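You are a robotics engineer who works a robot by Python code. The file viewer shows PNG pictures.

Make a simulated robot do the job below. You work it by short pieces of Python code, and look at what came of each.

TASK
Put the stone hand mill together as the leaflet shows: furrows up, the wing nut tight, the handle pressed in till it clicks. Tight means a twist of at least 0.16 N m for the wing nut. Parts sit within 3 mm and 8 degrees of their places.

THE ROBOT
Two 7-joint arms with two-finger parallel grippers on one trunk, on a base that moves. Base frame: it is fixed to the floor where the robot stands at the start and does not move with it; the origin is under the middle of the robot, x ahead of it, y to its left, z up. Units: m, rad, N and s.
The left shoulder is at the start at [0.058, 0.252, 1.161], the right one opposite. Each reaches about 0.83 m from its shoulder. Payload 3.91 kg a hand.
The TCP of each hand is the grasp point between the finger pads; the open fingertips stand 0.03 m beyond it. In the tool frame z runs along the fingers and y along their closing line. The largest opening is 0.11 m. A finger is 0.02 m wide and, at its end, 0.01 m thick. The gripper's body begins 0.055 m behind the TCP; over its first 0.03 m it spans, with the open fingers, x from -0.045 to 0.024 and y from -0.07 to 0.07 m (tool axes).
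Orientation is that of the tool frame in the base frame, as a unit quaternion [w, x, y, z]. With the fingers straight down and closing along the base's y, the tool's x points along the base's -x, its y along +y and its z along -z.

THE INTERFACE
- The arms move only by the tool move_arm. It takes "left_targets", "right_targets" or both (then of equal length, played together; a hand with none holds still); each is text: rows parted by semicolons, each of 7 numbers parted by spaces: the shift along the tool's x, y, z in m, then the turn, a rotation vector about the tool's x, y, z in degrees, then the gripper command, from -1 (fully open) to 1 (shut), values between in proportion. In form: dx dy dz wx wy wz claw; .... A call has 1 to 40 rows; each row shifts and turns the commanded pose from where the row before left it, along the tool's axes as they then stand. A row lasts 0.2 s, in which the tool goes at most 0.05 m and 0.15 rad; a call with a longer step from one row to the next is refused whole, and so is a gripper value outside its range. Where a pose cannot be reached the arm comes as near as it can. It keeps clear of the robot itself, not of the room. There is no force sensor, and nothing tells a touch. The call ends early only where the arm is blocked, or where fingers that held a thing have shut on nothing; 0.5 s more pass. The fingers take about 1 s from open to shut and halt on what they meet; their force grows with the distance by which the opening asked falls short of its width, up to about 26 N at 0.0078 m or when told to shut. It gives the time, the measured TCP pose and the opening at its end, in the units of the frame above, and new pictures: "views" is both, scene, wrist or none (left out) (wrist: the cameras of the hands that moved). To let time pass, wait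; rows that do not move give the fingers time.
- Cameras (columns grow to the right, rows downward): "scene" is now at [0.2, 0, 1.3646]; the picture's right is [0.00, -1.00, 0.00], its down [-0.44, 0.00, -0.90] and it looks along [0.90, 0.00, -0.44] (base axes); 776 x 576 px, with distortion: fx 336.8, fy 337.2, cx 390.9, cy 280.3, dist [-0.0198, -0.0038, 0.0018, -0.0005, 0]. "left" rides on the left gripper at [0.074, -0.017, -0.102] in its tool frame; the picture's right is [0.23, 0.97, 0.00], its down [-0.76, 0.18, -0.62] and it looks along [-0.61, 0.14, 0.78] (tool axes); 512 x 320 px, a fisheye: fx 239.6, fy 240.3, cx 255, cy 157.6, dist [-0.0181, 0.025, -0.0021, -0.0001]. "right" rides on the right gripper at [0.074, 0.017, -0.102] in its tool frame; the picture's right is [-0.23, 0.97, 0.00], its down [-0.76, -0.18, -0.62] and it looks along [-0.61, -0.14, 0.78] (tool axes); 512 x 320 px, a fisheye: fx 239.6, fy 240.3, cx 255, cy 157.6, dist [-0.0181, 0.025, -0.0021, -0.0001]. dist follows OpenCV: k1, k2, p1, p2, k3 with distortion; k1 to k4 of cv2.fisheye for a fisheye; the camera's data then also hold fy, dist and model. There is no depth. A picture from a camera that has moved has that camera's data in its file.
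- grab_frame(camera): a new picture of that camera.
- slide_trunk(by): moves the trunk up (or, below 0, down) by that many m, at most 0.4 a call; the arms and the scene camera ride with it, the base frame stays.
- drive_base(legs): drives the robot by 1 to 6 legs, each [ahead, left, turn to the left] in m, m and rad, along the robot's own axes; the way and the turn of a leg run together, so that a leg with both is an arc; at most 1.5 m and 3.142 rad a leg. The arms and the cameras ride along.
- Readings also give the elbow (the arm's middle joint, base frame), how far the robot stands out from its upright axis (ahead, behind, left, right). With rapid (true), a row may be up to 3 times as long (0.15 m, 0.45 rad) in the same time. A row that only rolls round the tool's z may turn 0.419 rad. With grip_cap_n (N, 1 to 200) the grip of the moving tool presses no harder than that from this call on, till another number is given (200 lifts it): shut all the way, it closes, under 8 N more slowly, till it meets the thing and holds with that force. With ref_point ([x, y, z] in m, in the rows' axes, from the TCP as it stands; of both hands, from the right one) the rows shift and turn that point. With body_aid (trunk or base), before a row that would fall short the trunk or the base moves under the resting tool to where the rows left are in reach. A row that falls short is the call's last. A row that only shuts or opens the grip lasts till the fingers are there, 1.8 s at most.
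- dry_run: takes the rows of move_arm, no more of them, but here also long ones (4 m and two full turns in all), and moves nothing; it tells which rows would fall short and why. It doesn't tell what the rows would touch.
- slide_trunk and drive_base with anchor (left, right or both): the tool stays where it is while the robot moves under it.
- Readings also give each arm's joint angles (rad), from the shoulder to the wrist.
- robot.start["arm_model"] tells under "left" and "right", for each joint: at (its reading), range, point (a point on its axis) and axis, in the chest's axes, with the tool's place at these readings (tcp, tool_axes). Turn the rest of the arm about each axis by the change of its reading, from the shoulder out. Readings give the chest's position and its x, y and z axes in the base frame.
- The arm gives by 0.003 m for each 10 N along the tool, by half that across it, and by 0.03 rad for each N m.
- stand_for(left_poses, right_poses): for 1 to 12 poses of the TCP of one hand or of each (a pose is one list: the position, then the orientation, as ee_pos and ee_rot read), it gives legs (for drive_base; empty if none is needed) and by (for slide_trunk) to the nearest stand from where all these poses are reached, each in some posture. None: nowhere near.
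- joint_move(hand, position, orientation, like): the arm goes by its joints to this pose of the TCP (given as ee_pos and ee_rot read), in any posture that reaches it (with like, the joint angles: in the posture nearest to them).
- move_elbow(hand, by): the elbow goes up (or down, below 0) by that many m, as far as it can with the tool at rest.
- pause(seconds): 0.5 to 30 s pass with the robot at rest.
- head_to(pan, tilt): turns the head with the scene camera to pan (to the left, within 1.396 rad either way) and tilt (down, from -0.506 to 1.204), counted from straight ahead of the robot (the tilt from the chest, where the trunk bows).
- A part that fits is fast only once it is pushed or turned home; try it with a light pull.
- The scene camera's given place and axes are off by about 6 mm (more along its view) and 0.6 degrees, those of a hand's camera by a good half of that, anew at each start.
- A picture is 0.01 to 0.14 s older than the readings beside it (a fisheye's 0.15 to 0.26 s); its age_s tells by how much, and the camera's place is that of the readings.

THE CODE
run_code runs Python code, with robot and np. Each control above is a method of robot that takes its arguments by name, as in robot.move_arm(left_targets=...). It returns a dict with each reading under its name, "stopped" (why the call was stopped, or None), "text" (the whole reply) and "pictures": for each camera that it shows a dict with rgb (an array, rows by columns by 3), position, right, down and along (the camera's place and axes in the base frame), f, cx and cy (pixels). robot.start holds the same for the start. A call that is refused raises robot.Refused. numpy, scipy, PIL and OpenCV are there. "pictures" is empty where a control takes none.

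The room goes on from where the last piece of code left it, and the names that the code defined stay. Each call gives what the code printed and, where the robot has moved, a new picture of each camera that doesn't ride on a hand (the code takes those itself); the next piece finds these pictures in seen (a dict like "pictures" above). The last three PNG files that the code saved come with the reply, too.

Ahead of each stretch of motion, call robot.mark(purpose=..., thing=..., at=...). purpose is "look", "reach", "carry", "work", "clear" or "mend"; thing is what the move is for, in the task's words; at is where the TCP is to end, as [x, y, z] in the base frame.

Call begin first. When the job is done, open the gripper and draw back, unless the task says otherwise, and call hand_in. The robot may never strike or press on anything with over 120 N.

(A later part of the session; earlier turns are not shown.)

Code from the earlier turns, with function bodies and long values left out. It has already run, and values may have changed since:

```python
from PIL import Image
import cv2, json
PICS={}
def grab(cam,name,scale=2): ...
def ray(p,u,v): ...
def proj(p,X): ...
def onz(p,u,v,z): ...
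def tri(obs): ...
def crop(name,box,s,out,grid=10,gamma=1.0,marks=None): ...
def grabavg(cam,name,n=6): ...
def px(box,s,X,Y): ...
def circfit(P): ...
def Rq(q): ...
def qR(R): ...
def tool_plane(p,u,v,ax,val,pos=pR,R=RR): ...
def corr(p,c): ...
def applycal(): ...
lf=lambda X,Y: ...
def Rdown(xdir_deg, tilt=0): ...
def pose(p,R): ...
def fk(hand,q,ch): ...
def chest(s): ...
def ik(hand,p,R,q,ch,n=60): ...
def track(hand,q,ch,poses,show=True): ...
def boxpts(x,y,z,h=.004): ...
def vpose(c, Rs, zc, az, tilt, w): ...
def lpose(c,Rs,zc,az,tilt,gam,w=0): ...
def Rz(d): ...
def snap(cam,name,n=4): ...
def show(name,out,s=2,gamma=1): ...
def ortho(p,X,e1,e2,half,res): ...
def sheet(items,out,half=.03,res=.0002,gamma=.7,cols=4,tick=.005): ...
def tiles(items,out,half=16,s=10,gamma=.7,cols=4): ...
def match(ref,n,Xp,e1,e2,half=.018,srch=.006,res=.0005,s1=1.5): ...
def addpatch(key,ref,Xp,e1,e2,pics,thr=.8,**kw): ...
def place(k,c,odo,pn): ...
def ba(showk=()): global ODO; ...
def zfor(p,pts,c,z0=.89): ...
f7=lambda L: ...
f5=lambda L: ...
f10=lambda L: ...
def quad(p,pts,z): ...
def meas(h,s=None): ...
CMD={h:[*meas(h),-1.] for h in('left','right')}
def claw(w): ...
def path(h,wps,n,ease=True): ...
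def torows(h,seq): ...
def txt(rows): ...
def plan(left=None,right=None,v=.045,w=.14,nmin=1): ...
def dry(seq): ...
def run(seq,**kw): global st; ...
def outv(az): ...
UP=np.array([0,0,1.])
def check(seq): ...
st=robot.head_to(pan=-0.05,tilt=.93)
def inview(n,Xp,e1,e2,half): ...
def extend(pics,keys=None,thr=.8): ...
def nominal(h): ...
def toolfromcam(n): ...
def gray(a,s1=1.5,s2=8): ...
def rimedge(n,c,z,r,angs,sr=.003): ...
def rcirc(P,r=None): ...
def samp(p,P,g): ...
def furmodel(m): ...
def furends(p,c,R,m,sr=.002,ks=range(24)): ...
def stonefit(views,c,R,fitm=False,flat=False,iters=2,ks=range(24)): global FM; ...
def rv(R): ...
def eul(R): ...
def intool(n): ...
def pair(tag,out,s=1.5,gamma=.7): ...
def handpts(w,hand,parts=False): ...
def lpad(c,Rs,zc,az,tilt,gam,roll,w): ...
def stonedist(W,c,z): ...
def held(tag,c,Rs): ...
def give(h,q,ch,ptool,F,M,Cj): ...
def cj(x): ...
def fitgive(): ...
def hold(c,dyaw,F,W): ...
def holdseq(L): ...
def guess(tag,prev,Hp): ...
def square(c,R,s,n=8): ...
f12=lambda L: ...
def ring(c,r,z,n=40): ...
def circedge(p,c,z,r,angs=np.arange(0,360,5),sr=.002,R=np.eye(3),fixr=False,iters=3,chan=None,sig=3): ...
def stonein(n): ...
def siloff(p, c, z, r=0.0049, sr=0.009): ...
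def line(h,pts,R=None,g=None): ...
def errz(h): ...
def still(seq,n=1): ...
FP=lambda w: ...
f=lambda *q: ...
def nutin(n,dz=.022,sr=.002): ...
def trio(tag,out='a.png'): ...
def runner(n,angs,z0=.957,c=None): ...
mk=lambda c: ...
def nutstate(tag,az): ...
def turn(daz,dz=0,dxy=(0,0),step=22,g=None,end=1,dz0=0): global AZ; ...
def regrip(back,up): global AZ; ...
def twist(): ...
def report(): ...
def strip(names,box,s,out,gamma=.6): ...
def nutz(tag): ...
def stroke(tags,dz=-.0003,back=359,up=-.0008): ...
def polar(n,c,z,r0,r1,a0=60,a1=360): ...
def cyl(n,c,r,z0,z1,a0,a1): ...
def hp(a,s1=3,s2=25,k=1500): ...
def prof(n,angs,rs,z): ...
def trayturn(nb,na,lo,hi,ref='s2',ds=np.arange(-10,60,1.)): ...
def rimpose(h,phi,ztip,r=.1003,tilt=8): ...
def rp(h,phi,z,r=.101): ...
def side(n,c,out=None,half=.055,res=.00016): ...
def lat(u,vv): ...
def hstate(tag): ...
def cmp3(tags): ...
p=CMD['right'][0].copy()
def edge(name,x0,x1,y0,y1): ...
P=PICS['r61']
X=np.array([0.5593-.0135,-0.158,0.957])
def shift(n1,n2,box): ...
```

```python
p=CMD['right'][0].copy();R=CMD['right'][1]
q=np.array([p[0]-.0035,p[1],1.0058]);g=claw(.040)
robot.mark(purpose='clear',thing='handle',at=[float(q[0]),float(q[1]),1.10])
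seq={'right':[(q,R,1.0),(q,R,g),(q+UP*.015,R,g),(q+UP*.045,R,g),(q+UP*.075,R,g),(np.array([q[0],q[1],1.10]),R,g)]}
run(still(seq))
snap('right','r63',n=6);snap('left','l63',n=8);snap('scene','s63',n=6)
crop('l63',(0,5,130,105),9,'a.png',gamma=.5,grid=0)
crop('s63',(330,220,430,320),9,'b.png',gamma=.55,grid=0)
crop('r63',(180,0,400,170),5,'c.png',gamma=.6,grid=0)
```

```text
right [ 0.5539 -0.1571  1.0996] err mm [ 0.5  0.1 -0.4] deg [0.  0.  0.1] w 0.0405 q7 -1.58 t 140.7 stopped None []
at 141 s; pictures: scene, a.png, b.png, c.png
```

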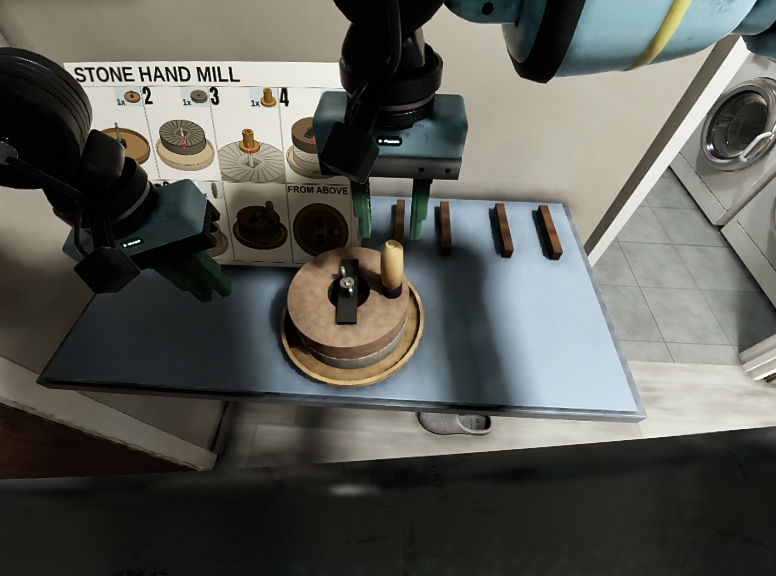

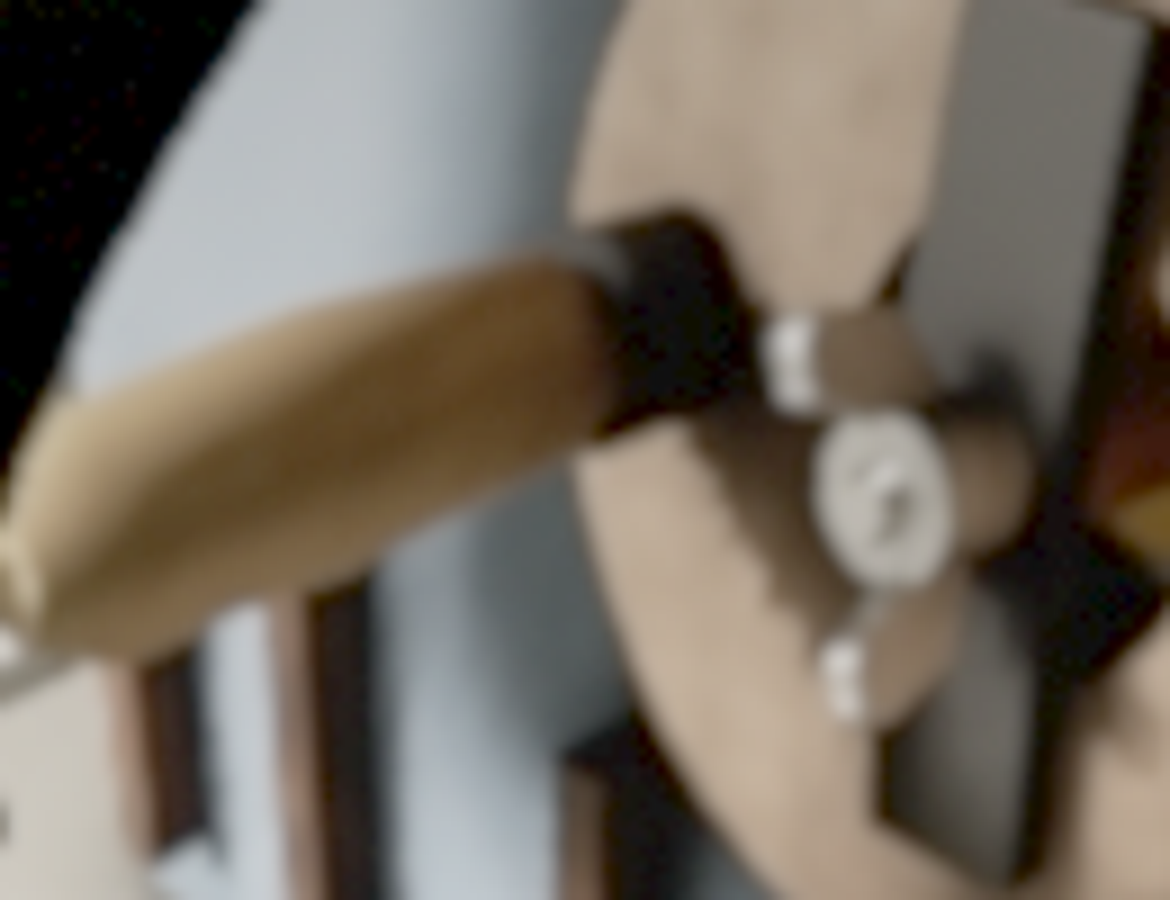

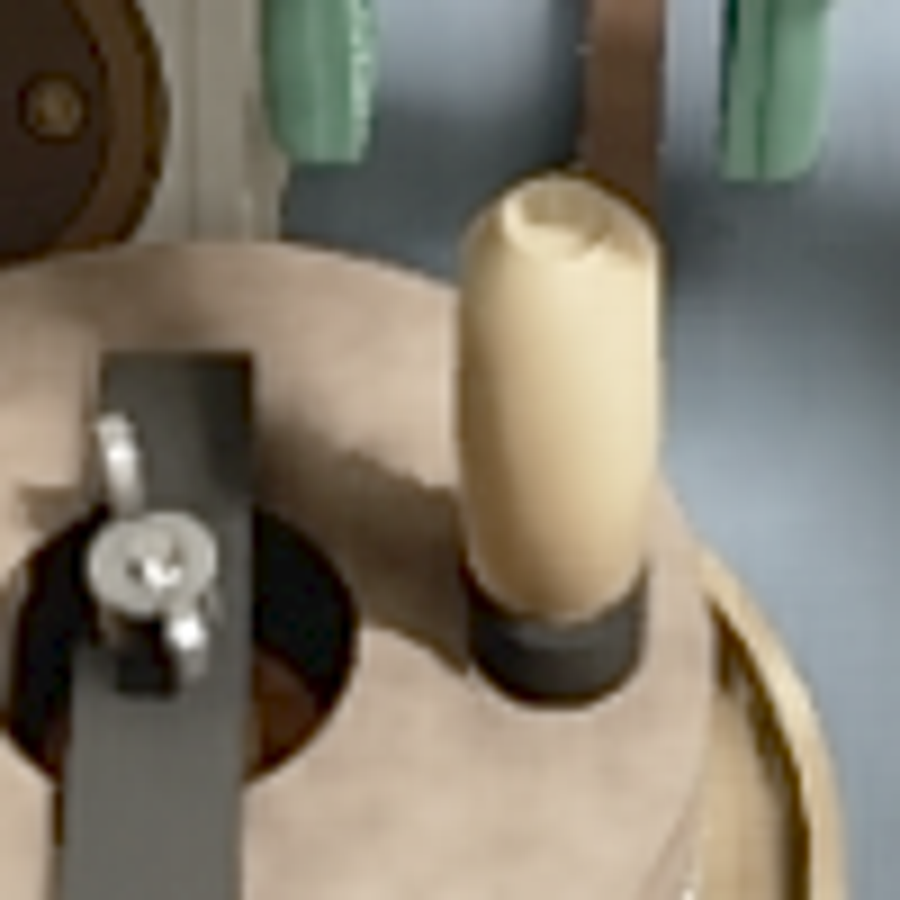

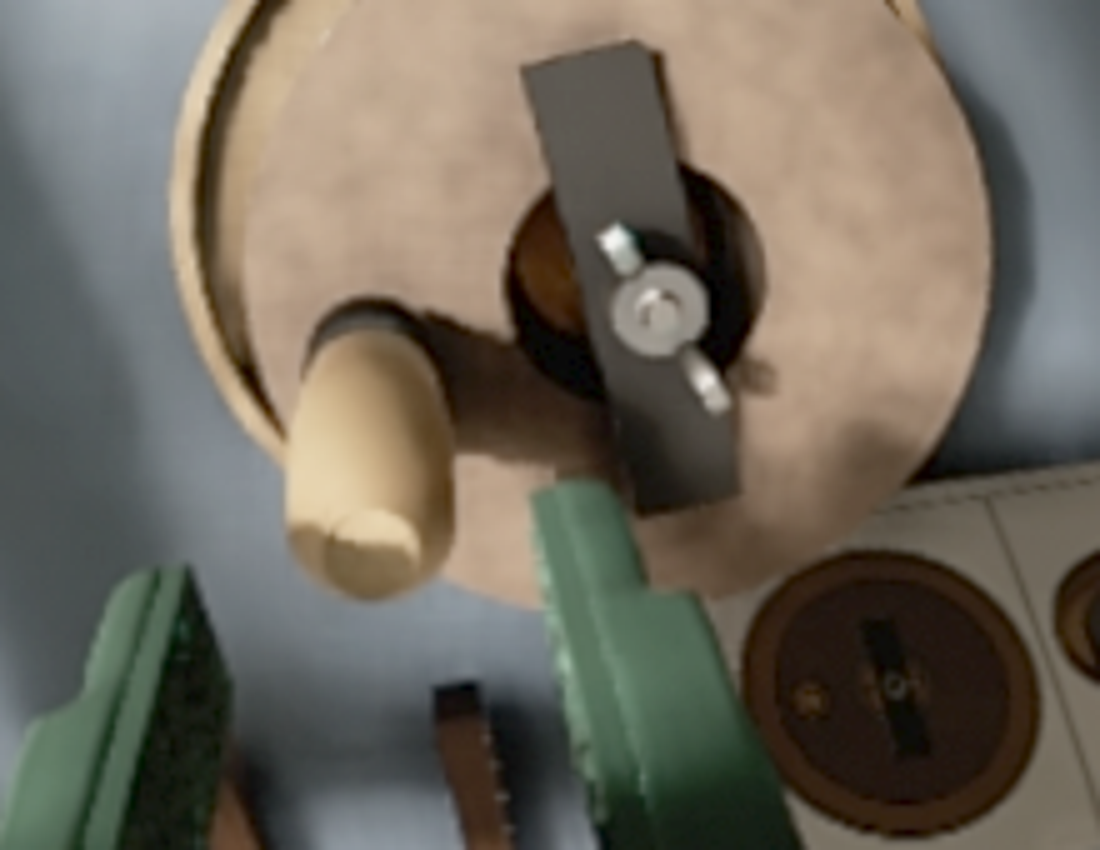

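```python
from scipy.optimize import least_squares
obs={'s63':(330+557/9-.5,220+217/9-.5),'r63':(180+371/5-.5,0+553/5-.5),'l63':(0+15/9-.5,5+572/9-.5)}
def tri(obs):
    f=lambda X:np.concatenate([proj(PICS[n],np.array([X]))[0]-np.array(uv) for n,uv in obs.items()])
    r=least_squares(f,[.556,-.15,1.0]);return r.x.round(4),r.fun.round(1)
print('top',tri(obs))
print('nut top',tri({'s63':(330+153/9-.5,220+563/9-.5),'r63':(180+661/5-.5,0+311/5-.5),'l63':(0+883/9-.5,5+498/9-.5)}))
runner('r63',np.r_[70:150:3,230:262:2])
c=np.array([.556,-.158,1.0])
Image.fromarray(np.hstack([side(n,c) for n in('l63','s63','r63')])).save('a.png')
crop('s63',(195,175,360,265),8,'b.png',gamma=.45,grid=0)
print([k for k in PICS][:30])
```

```text
top (array([ 0.5601, -0.1576,  1.0459]), array([-0.7, -0.1, -1.1, -0.9,  0.1,  1.3]))
nut top (array([ 0.5562, -0.1003,  0.9784]), array([-1.1, -0.6, -1.3, -0.5,  0.1,  0.4]))
r63 runner [ 0.5563 -0.1001  0.9607] (np.float64(0.05), 34)
['s0', 'l0', 'r0', 's1', 'r1', 'l1', 's2', 'r2', 'l2', 's3', 'r3', 'l3', 's4', 'r4', 'l4', 's5', 'r5', 'l5', 's5b', 'r5b', 'l5b', 'tmp', 's6', 'r6', 'l6', 's7', 'r7', 'l7', 's8', 'r8']
at 141 s; pictures: a.png, b.png
```

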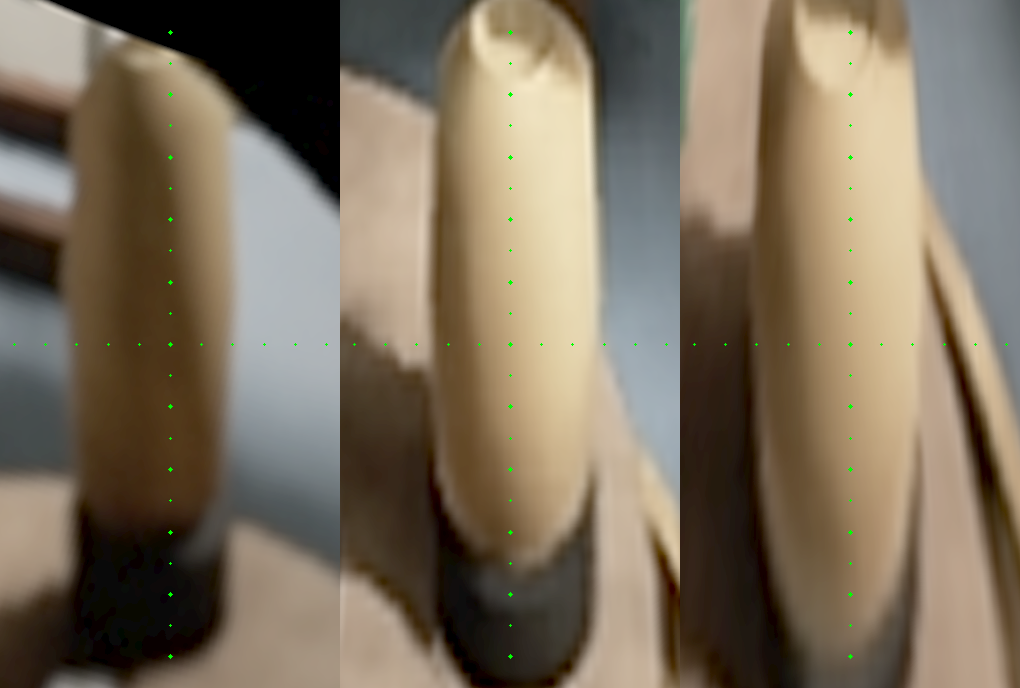

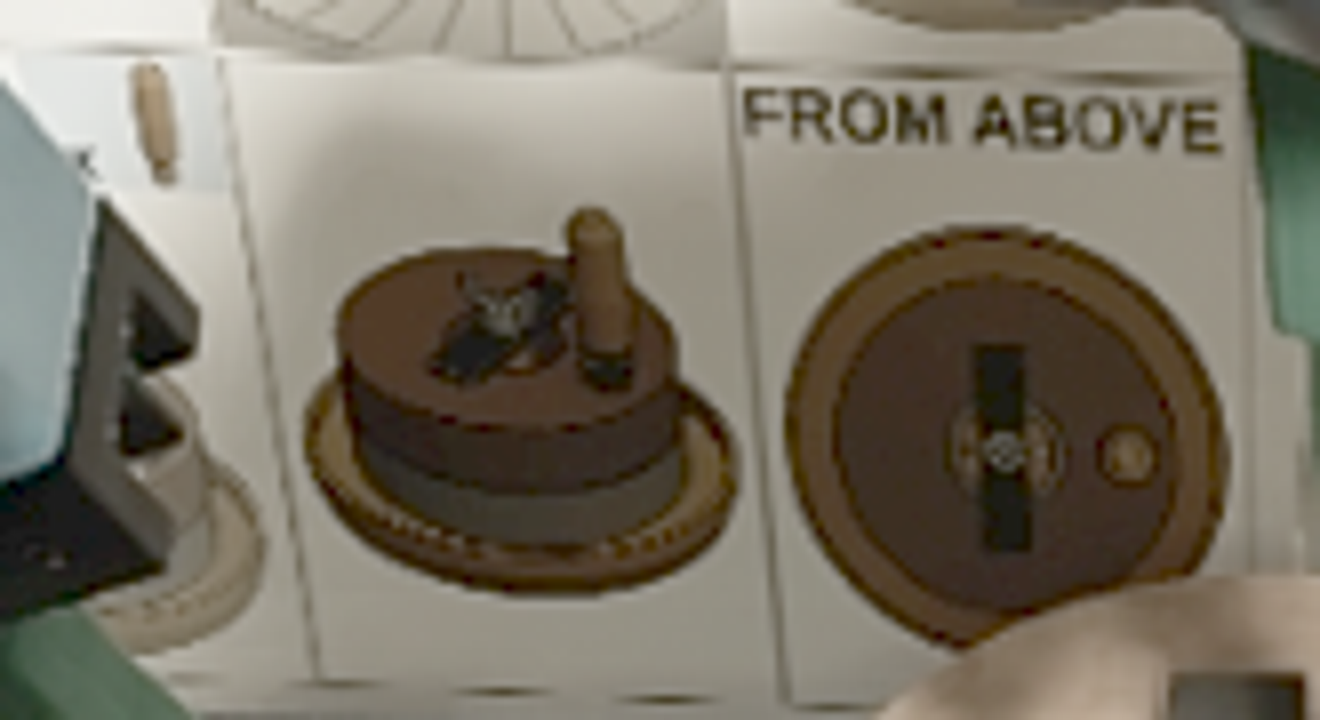

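```python
print({k:np.round(v,3).tolist() for k,v in st.items() if 'elbow' in k and not isinstance(v,(str,dict))})
print(st['text'][:1500])
pl=CMD['left'][0]-CMD['left'][1][:,2]*.04+UP*.01;pr=np.array([.52,-.25,1.12])
print(pl,CMD['left'][1].round(2))
seq=plan(left=[(pl,CMD['left'][1],-1.)],right=[(pr,CMD['right'][1],-1.)],v=.025,nmin=5)
print(len(seq['left']));dry(seq)
```

```text
{'left_elbow': [0.357, 0.356, 1.214], 'right_elbow': [0.514, -0.462, 1.286]}
time: 140.7
left_ee_pos: [0.5194, 0.0504, 1.0293]
left_ee_rot: [0.013, -0.12, 0.988, -0.097]
left_gripper_width: 0.0133
left_joint angles: [2.262, 0.937, -1.695, 2.178, -1.356, 1.365, -1.759]
left_elbow: [0.3574, 0.3557, 1.214]
right_ee_pos: [0.5539, -0.1571, 1.0996]
right_ee_rot: [0.0, 0.014, 1.0, 0.0]
right_gripper_width: 0.0405
right_joint angles: [2.389, 0.305, -1.635, 1.768, -1.194, 1.552, -1.58]
right_elbow: [0.5143, -0.4619, 1.2858]
right joints allow a turn about the tool's z of: [4.887, -1.396]
trunk travel left (down, up): [-0.422, 0.092]
robot x, y, heading: [0.1279, -0.1718, 0.085]
stands out: [0.472, 0.281, 0.569, 0.379]
chest position: [0.1685, -0.1692, 1.1691]
chest axes: [[0.9074, 0.0773, -0.4131], [-0.0849, 0.9964, 0.0001], [0.4116, 0.035, 0.9107]]
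head pan, tilt: [-0.051, 0.932]
[0.5172 0.0585 1.0794] [[-0.97 -0.24  0.05]
 [-0.24  0.95 -0.19]
 [ 0.   -0.19 -0.98]]
7
every row is in reach
at 141 s; pictures: scene
```

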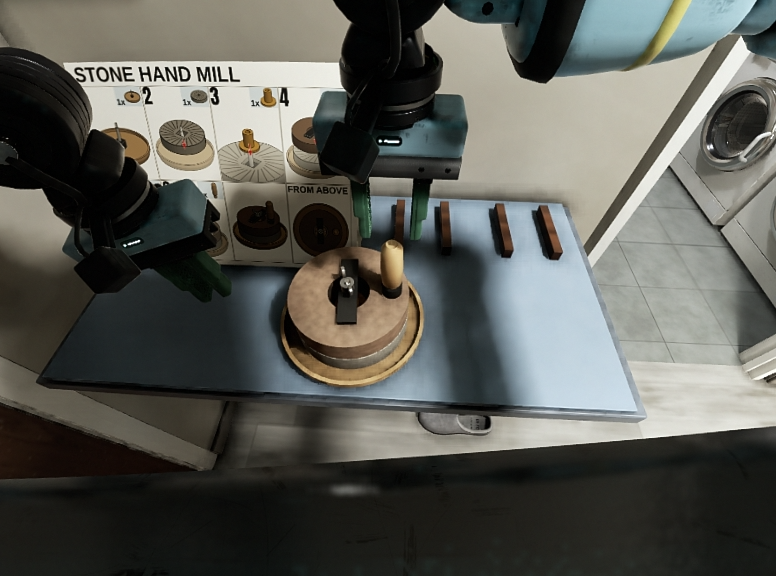

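```python
pl=CMD['left'][0]+UP*.03
robot.mark(purpose='clear',thing='stone hand mill',at=pr.tolist())
seq=plan(left=[(pl,CMD['left'][1],-1.)],right=[(pr,CMD['right'][1],-1.)],v=.03,nmin=5)
RH=['left','right']
run(seq)
snap('scene','s64',n=6)
crop('s64',(260,180,580,400),4,'a.png',gamma=.7,grid=0)
show('s0','b.png',gamma=.8)
```

```text
left [0.5205 0.0499 1.06  ] err mm [ 1.5 -1.2 -0.1] deg [-0.32 -0.09 -0.15] w 0.1096 q7 -1.768 t 142.2 stopped None []
right [ 0.5199 -0.2488  1.1191] err mm [-0.1  1.2 -0.9] deg [ 0.    0.11 -0.02] w 0.1101 q7 -1.571 t 142.2 stopped None []
at 142 s; pictures: scene, a.png, b.png
```

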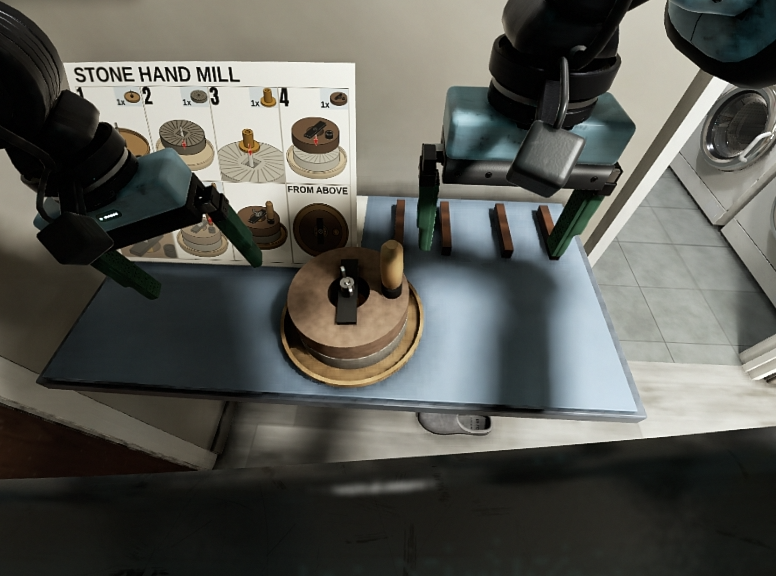

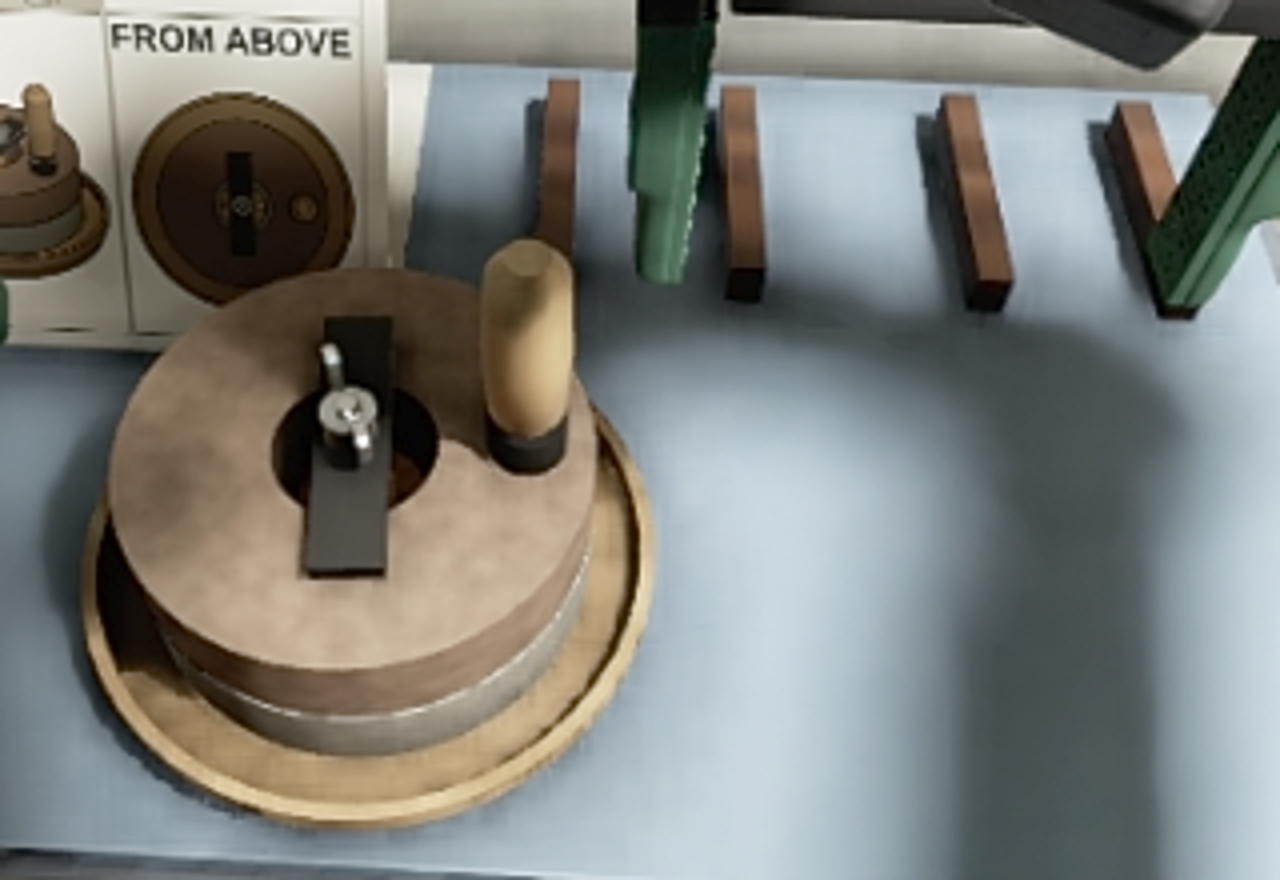

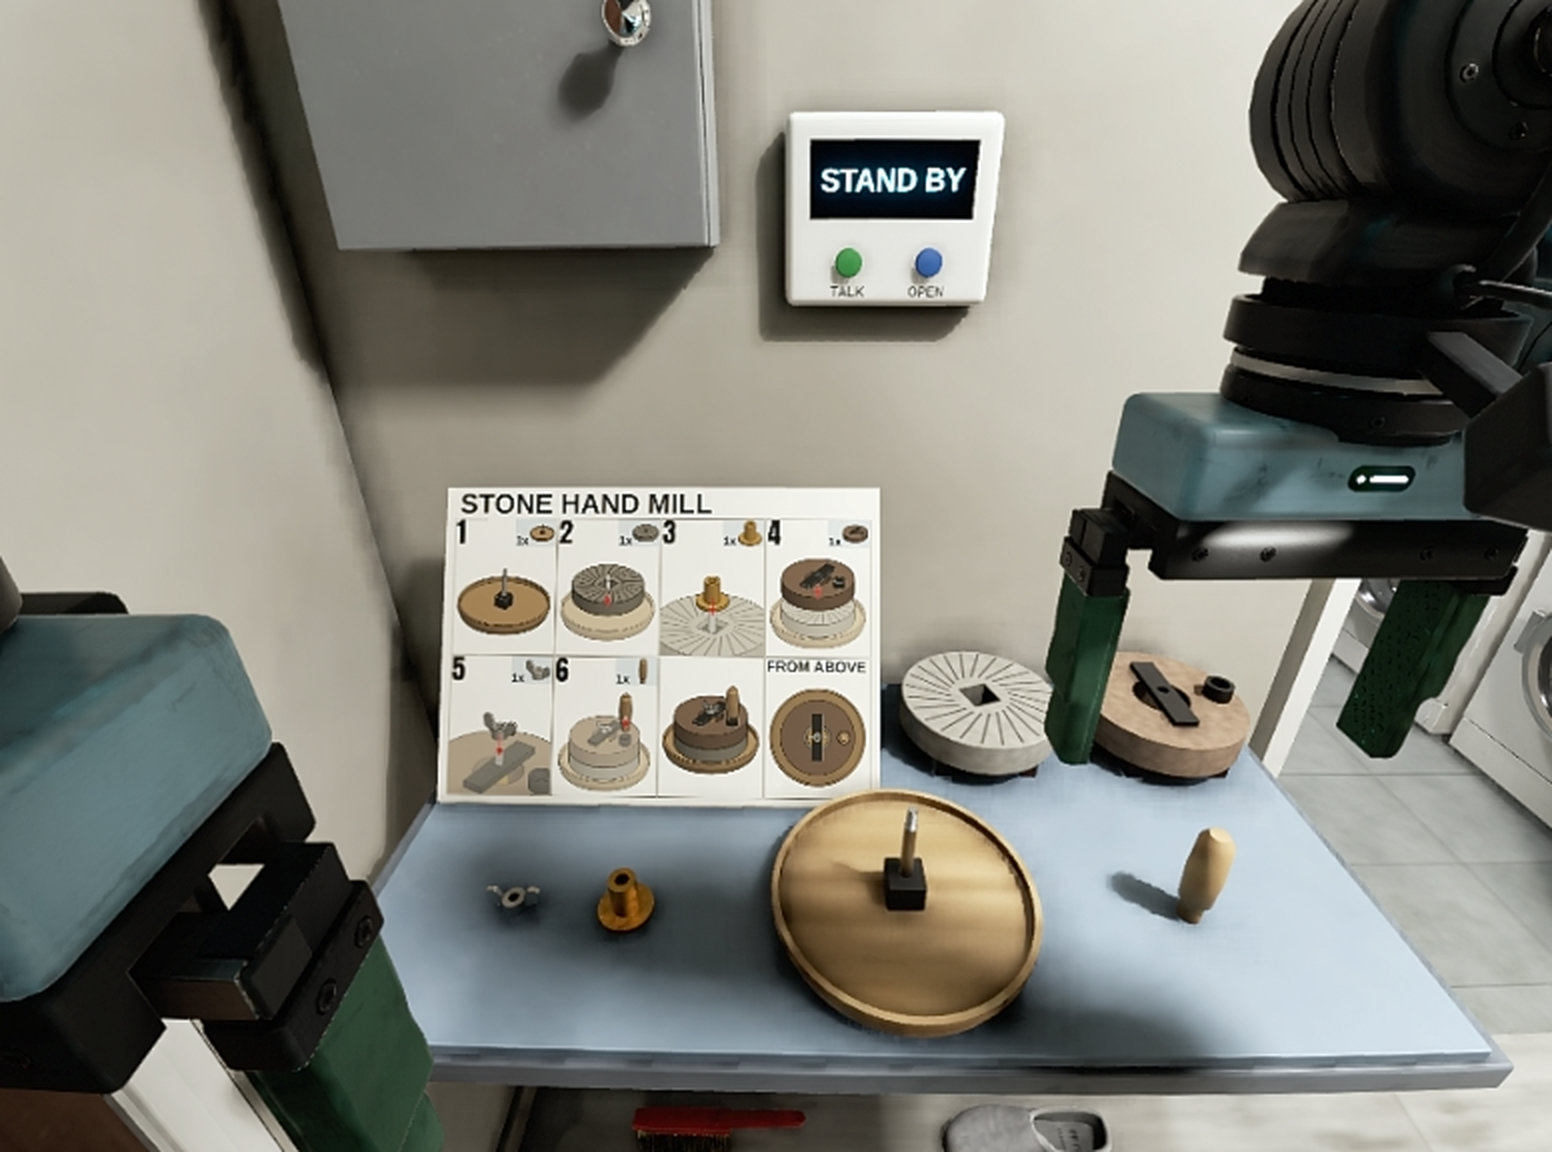

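Request:
hand_in()

```text
Handed in.
```

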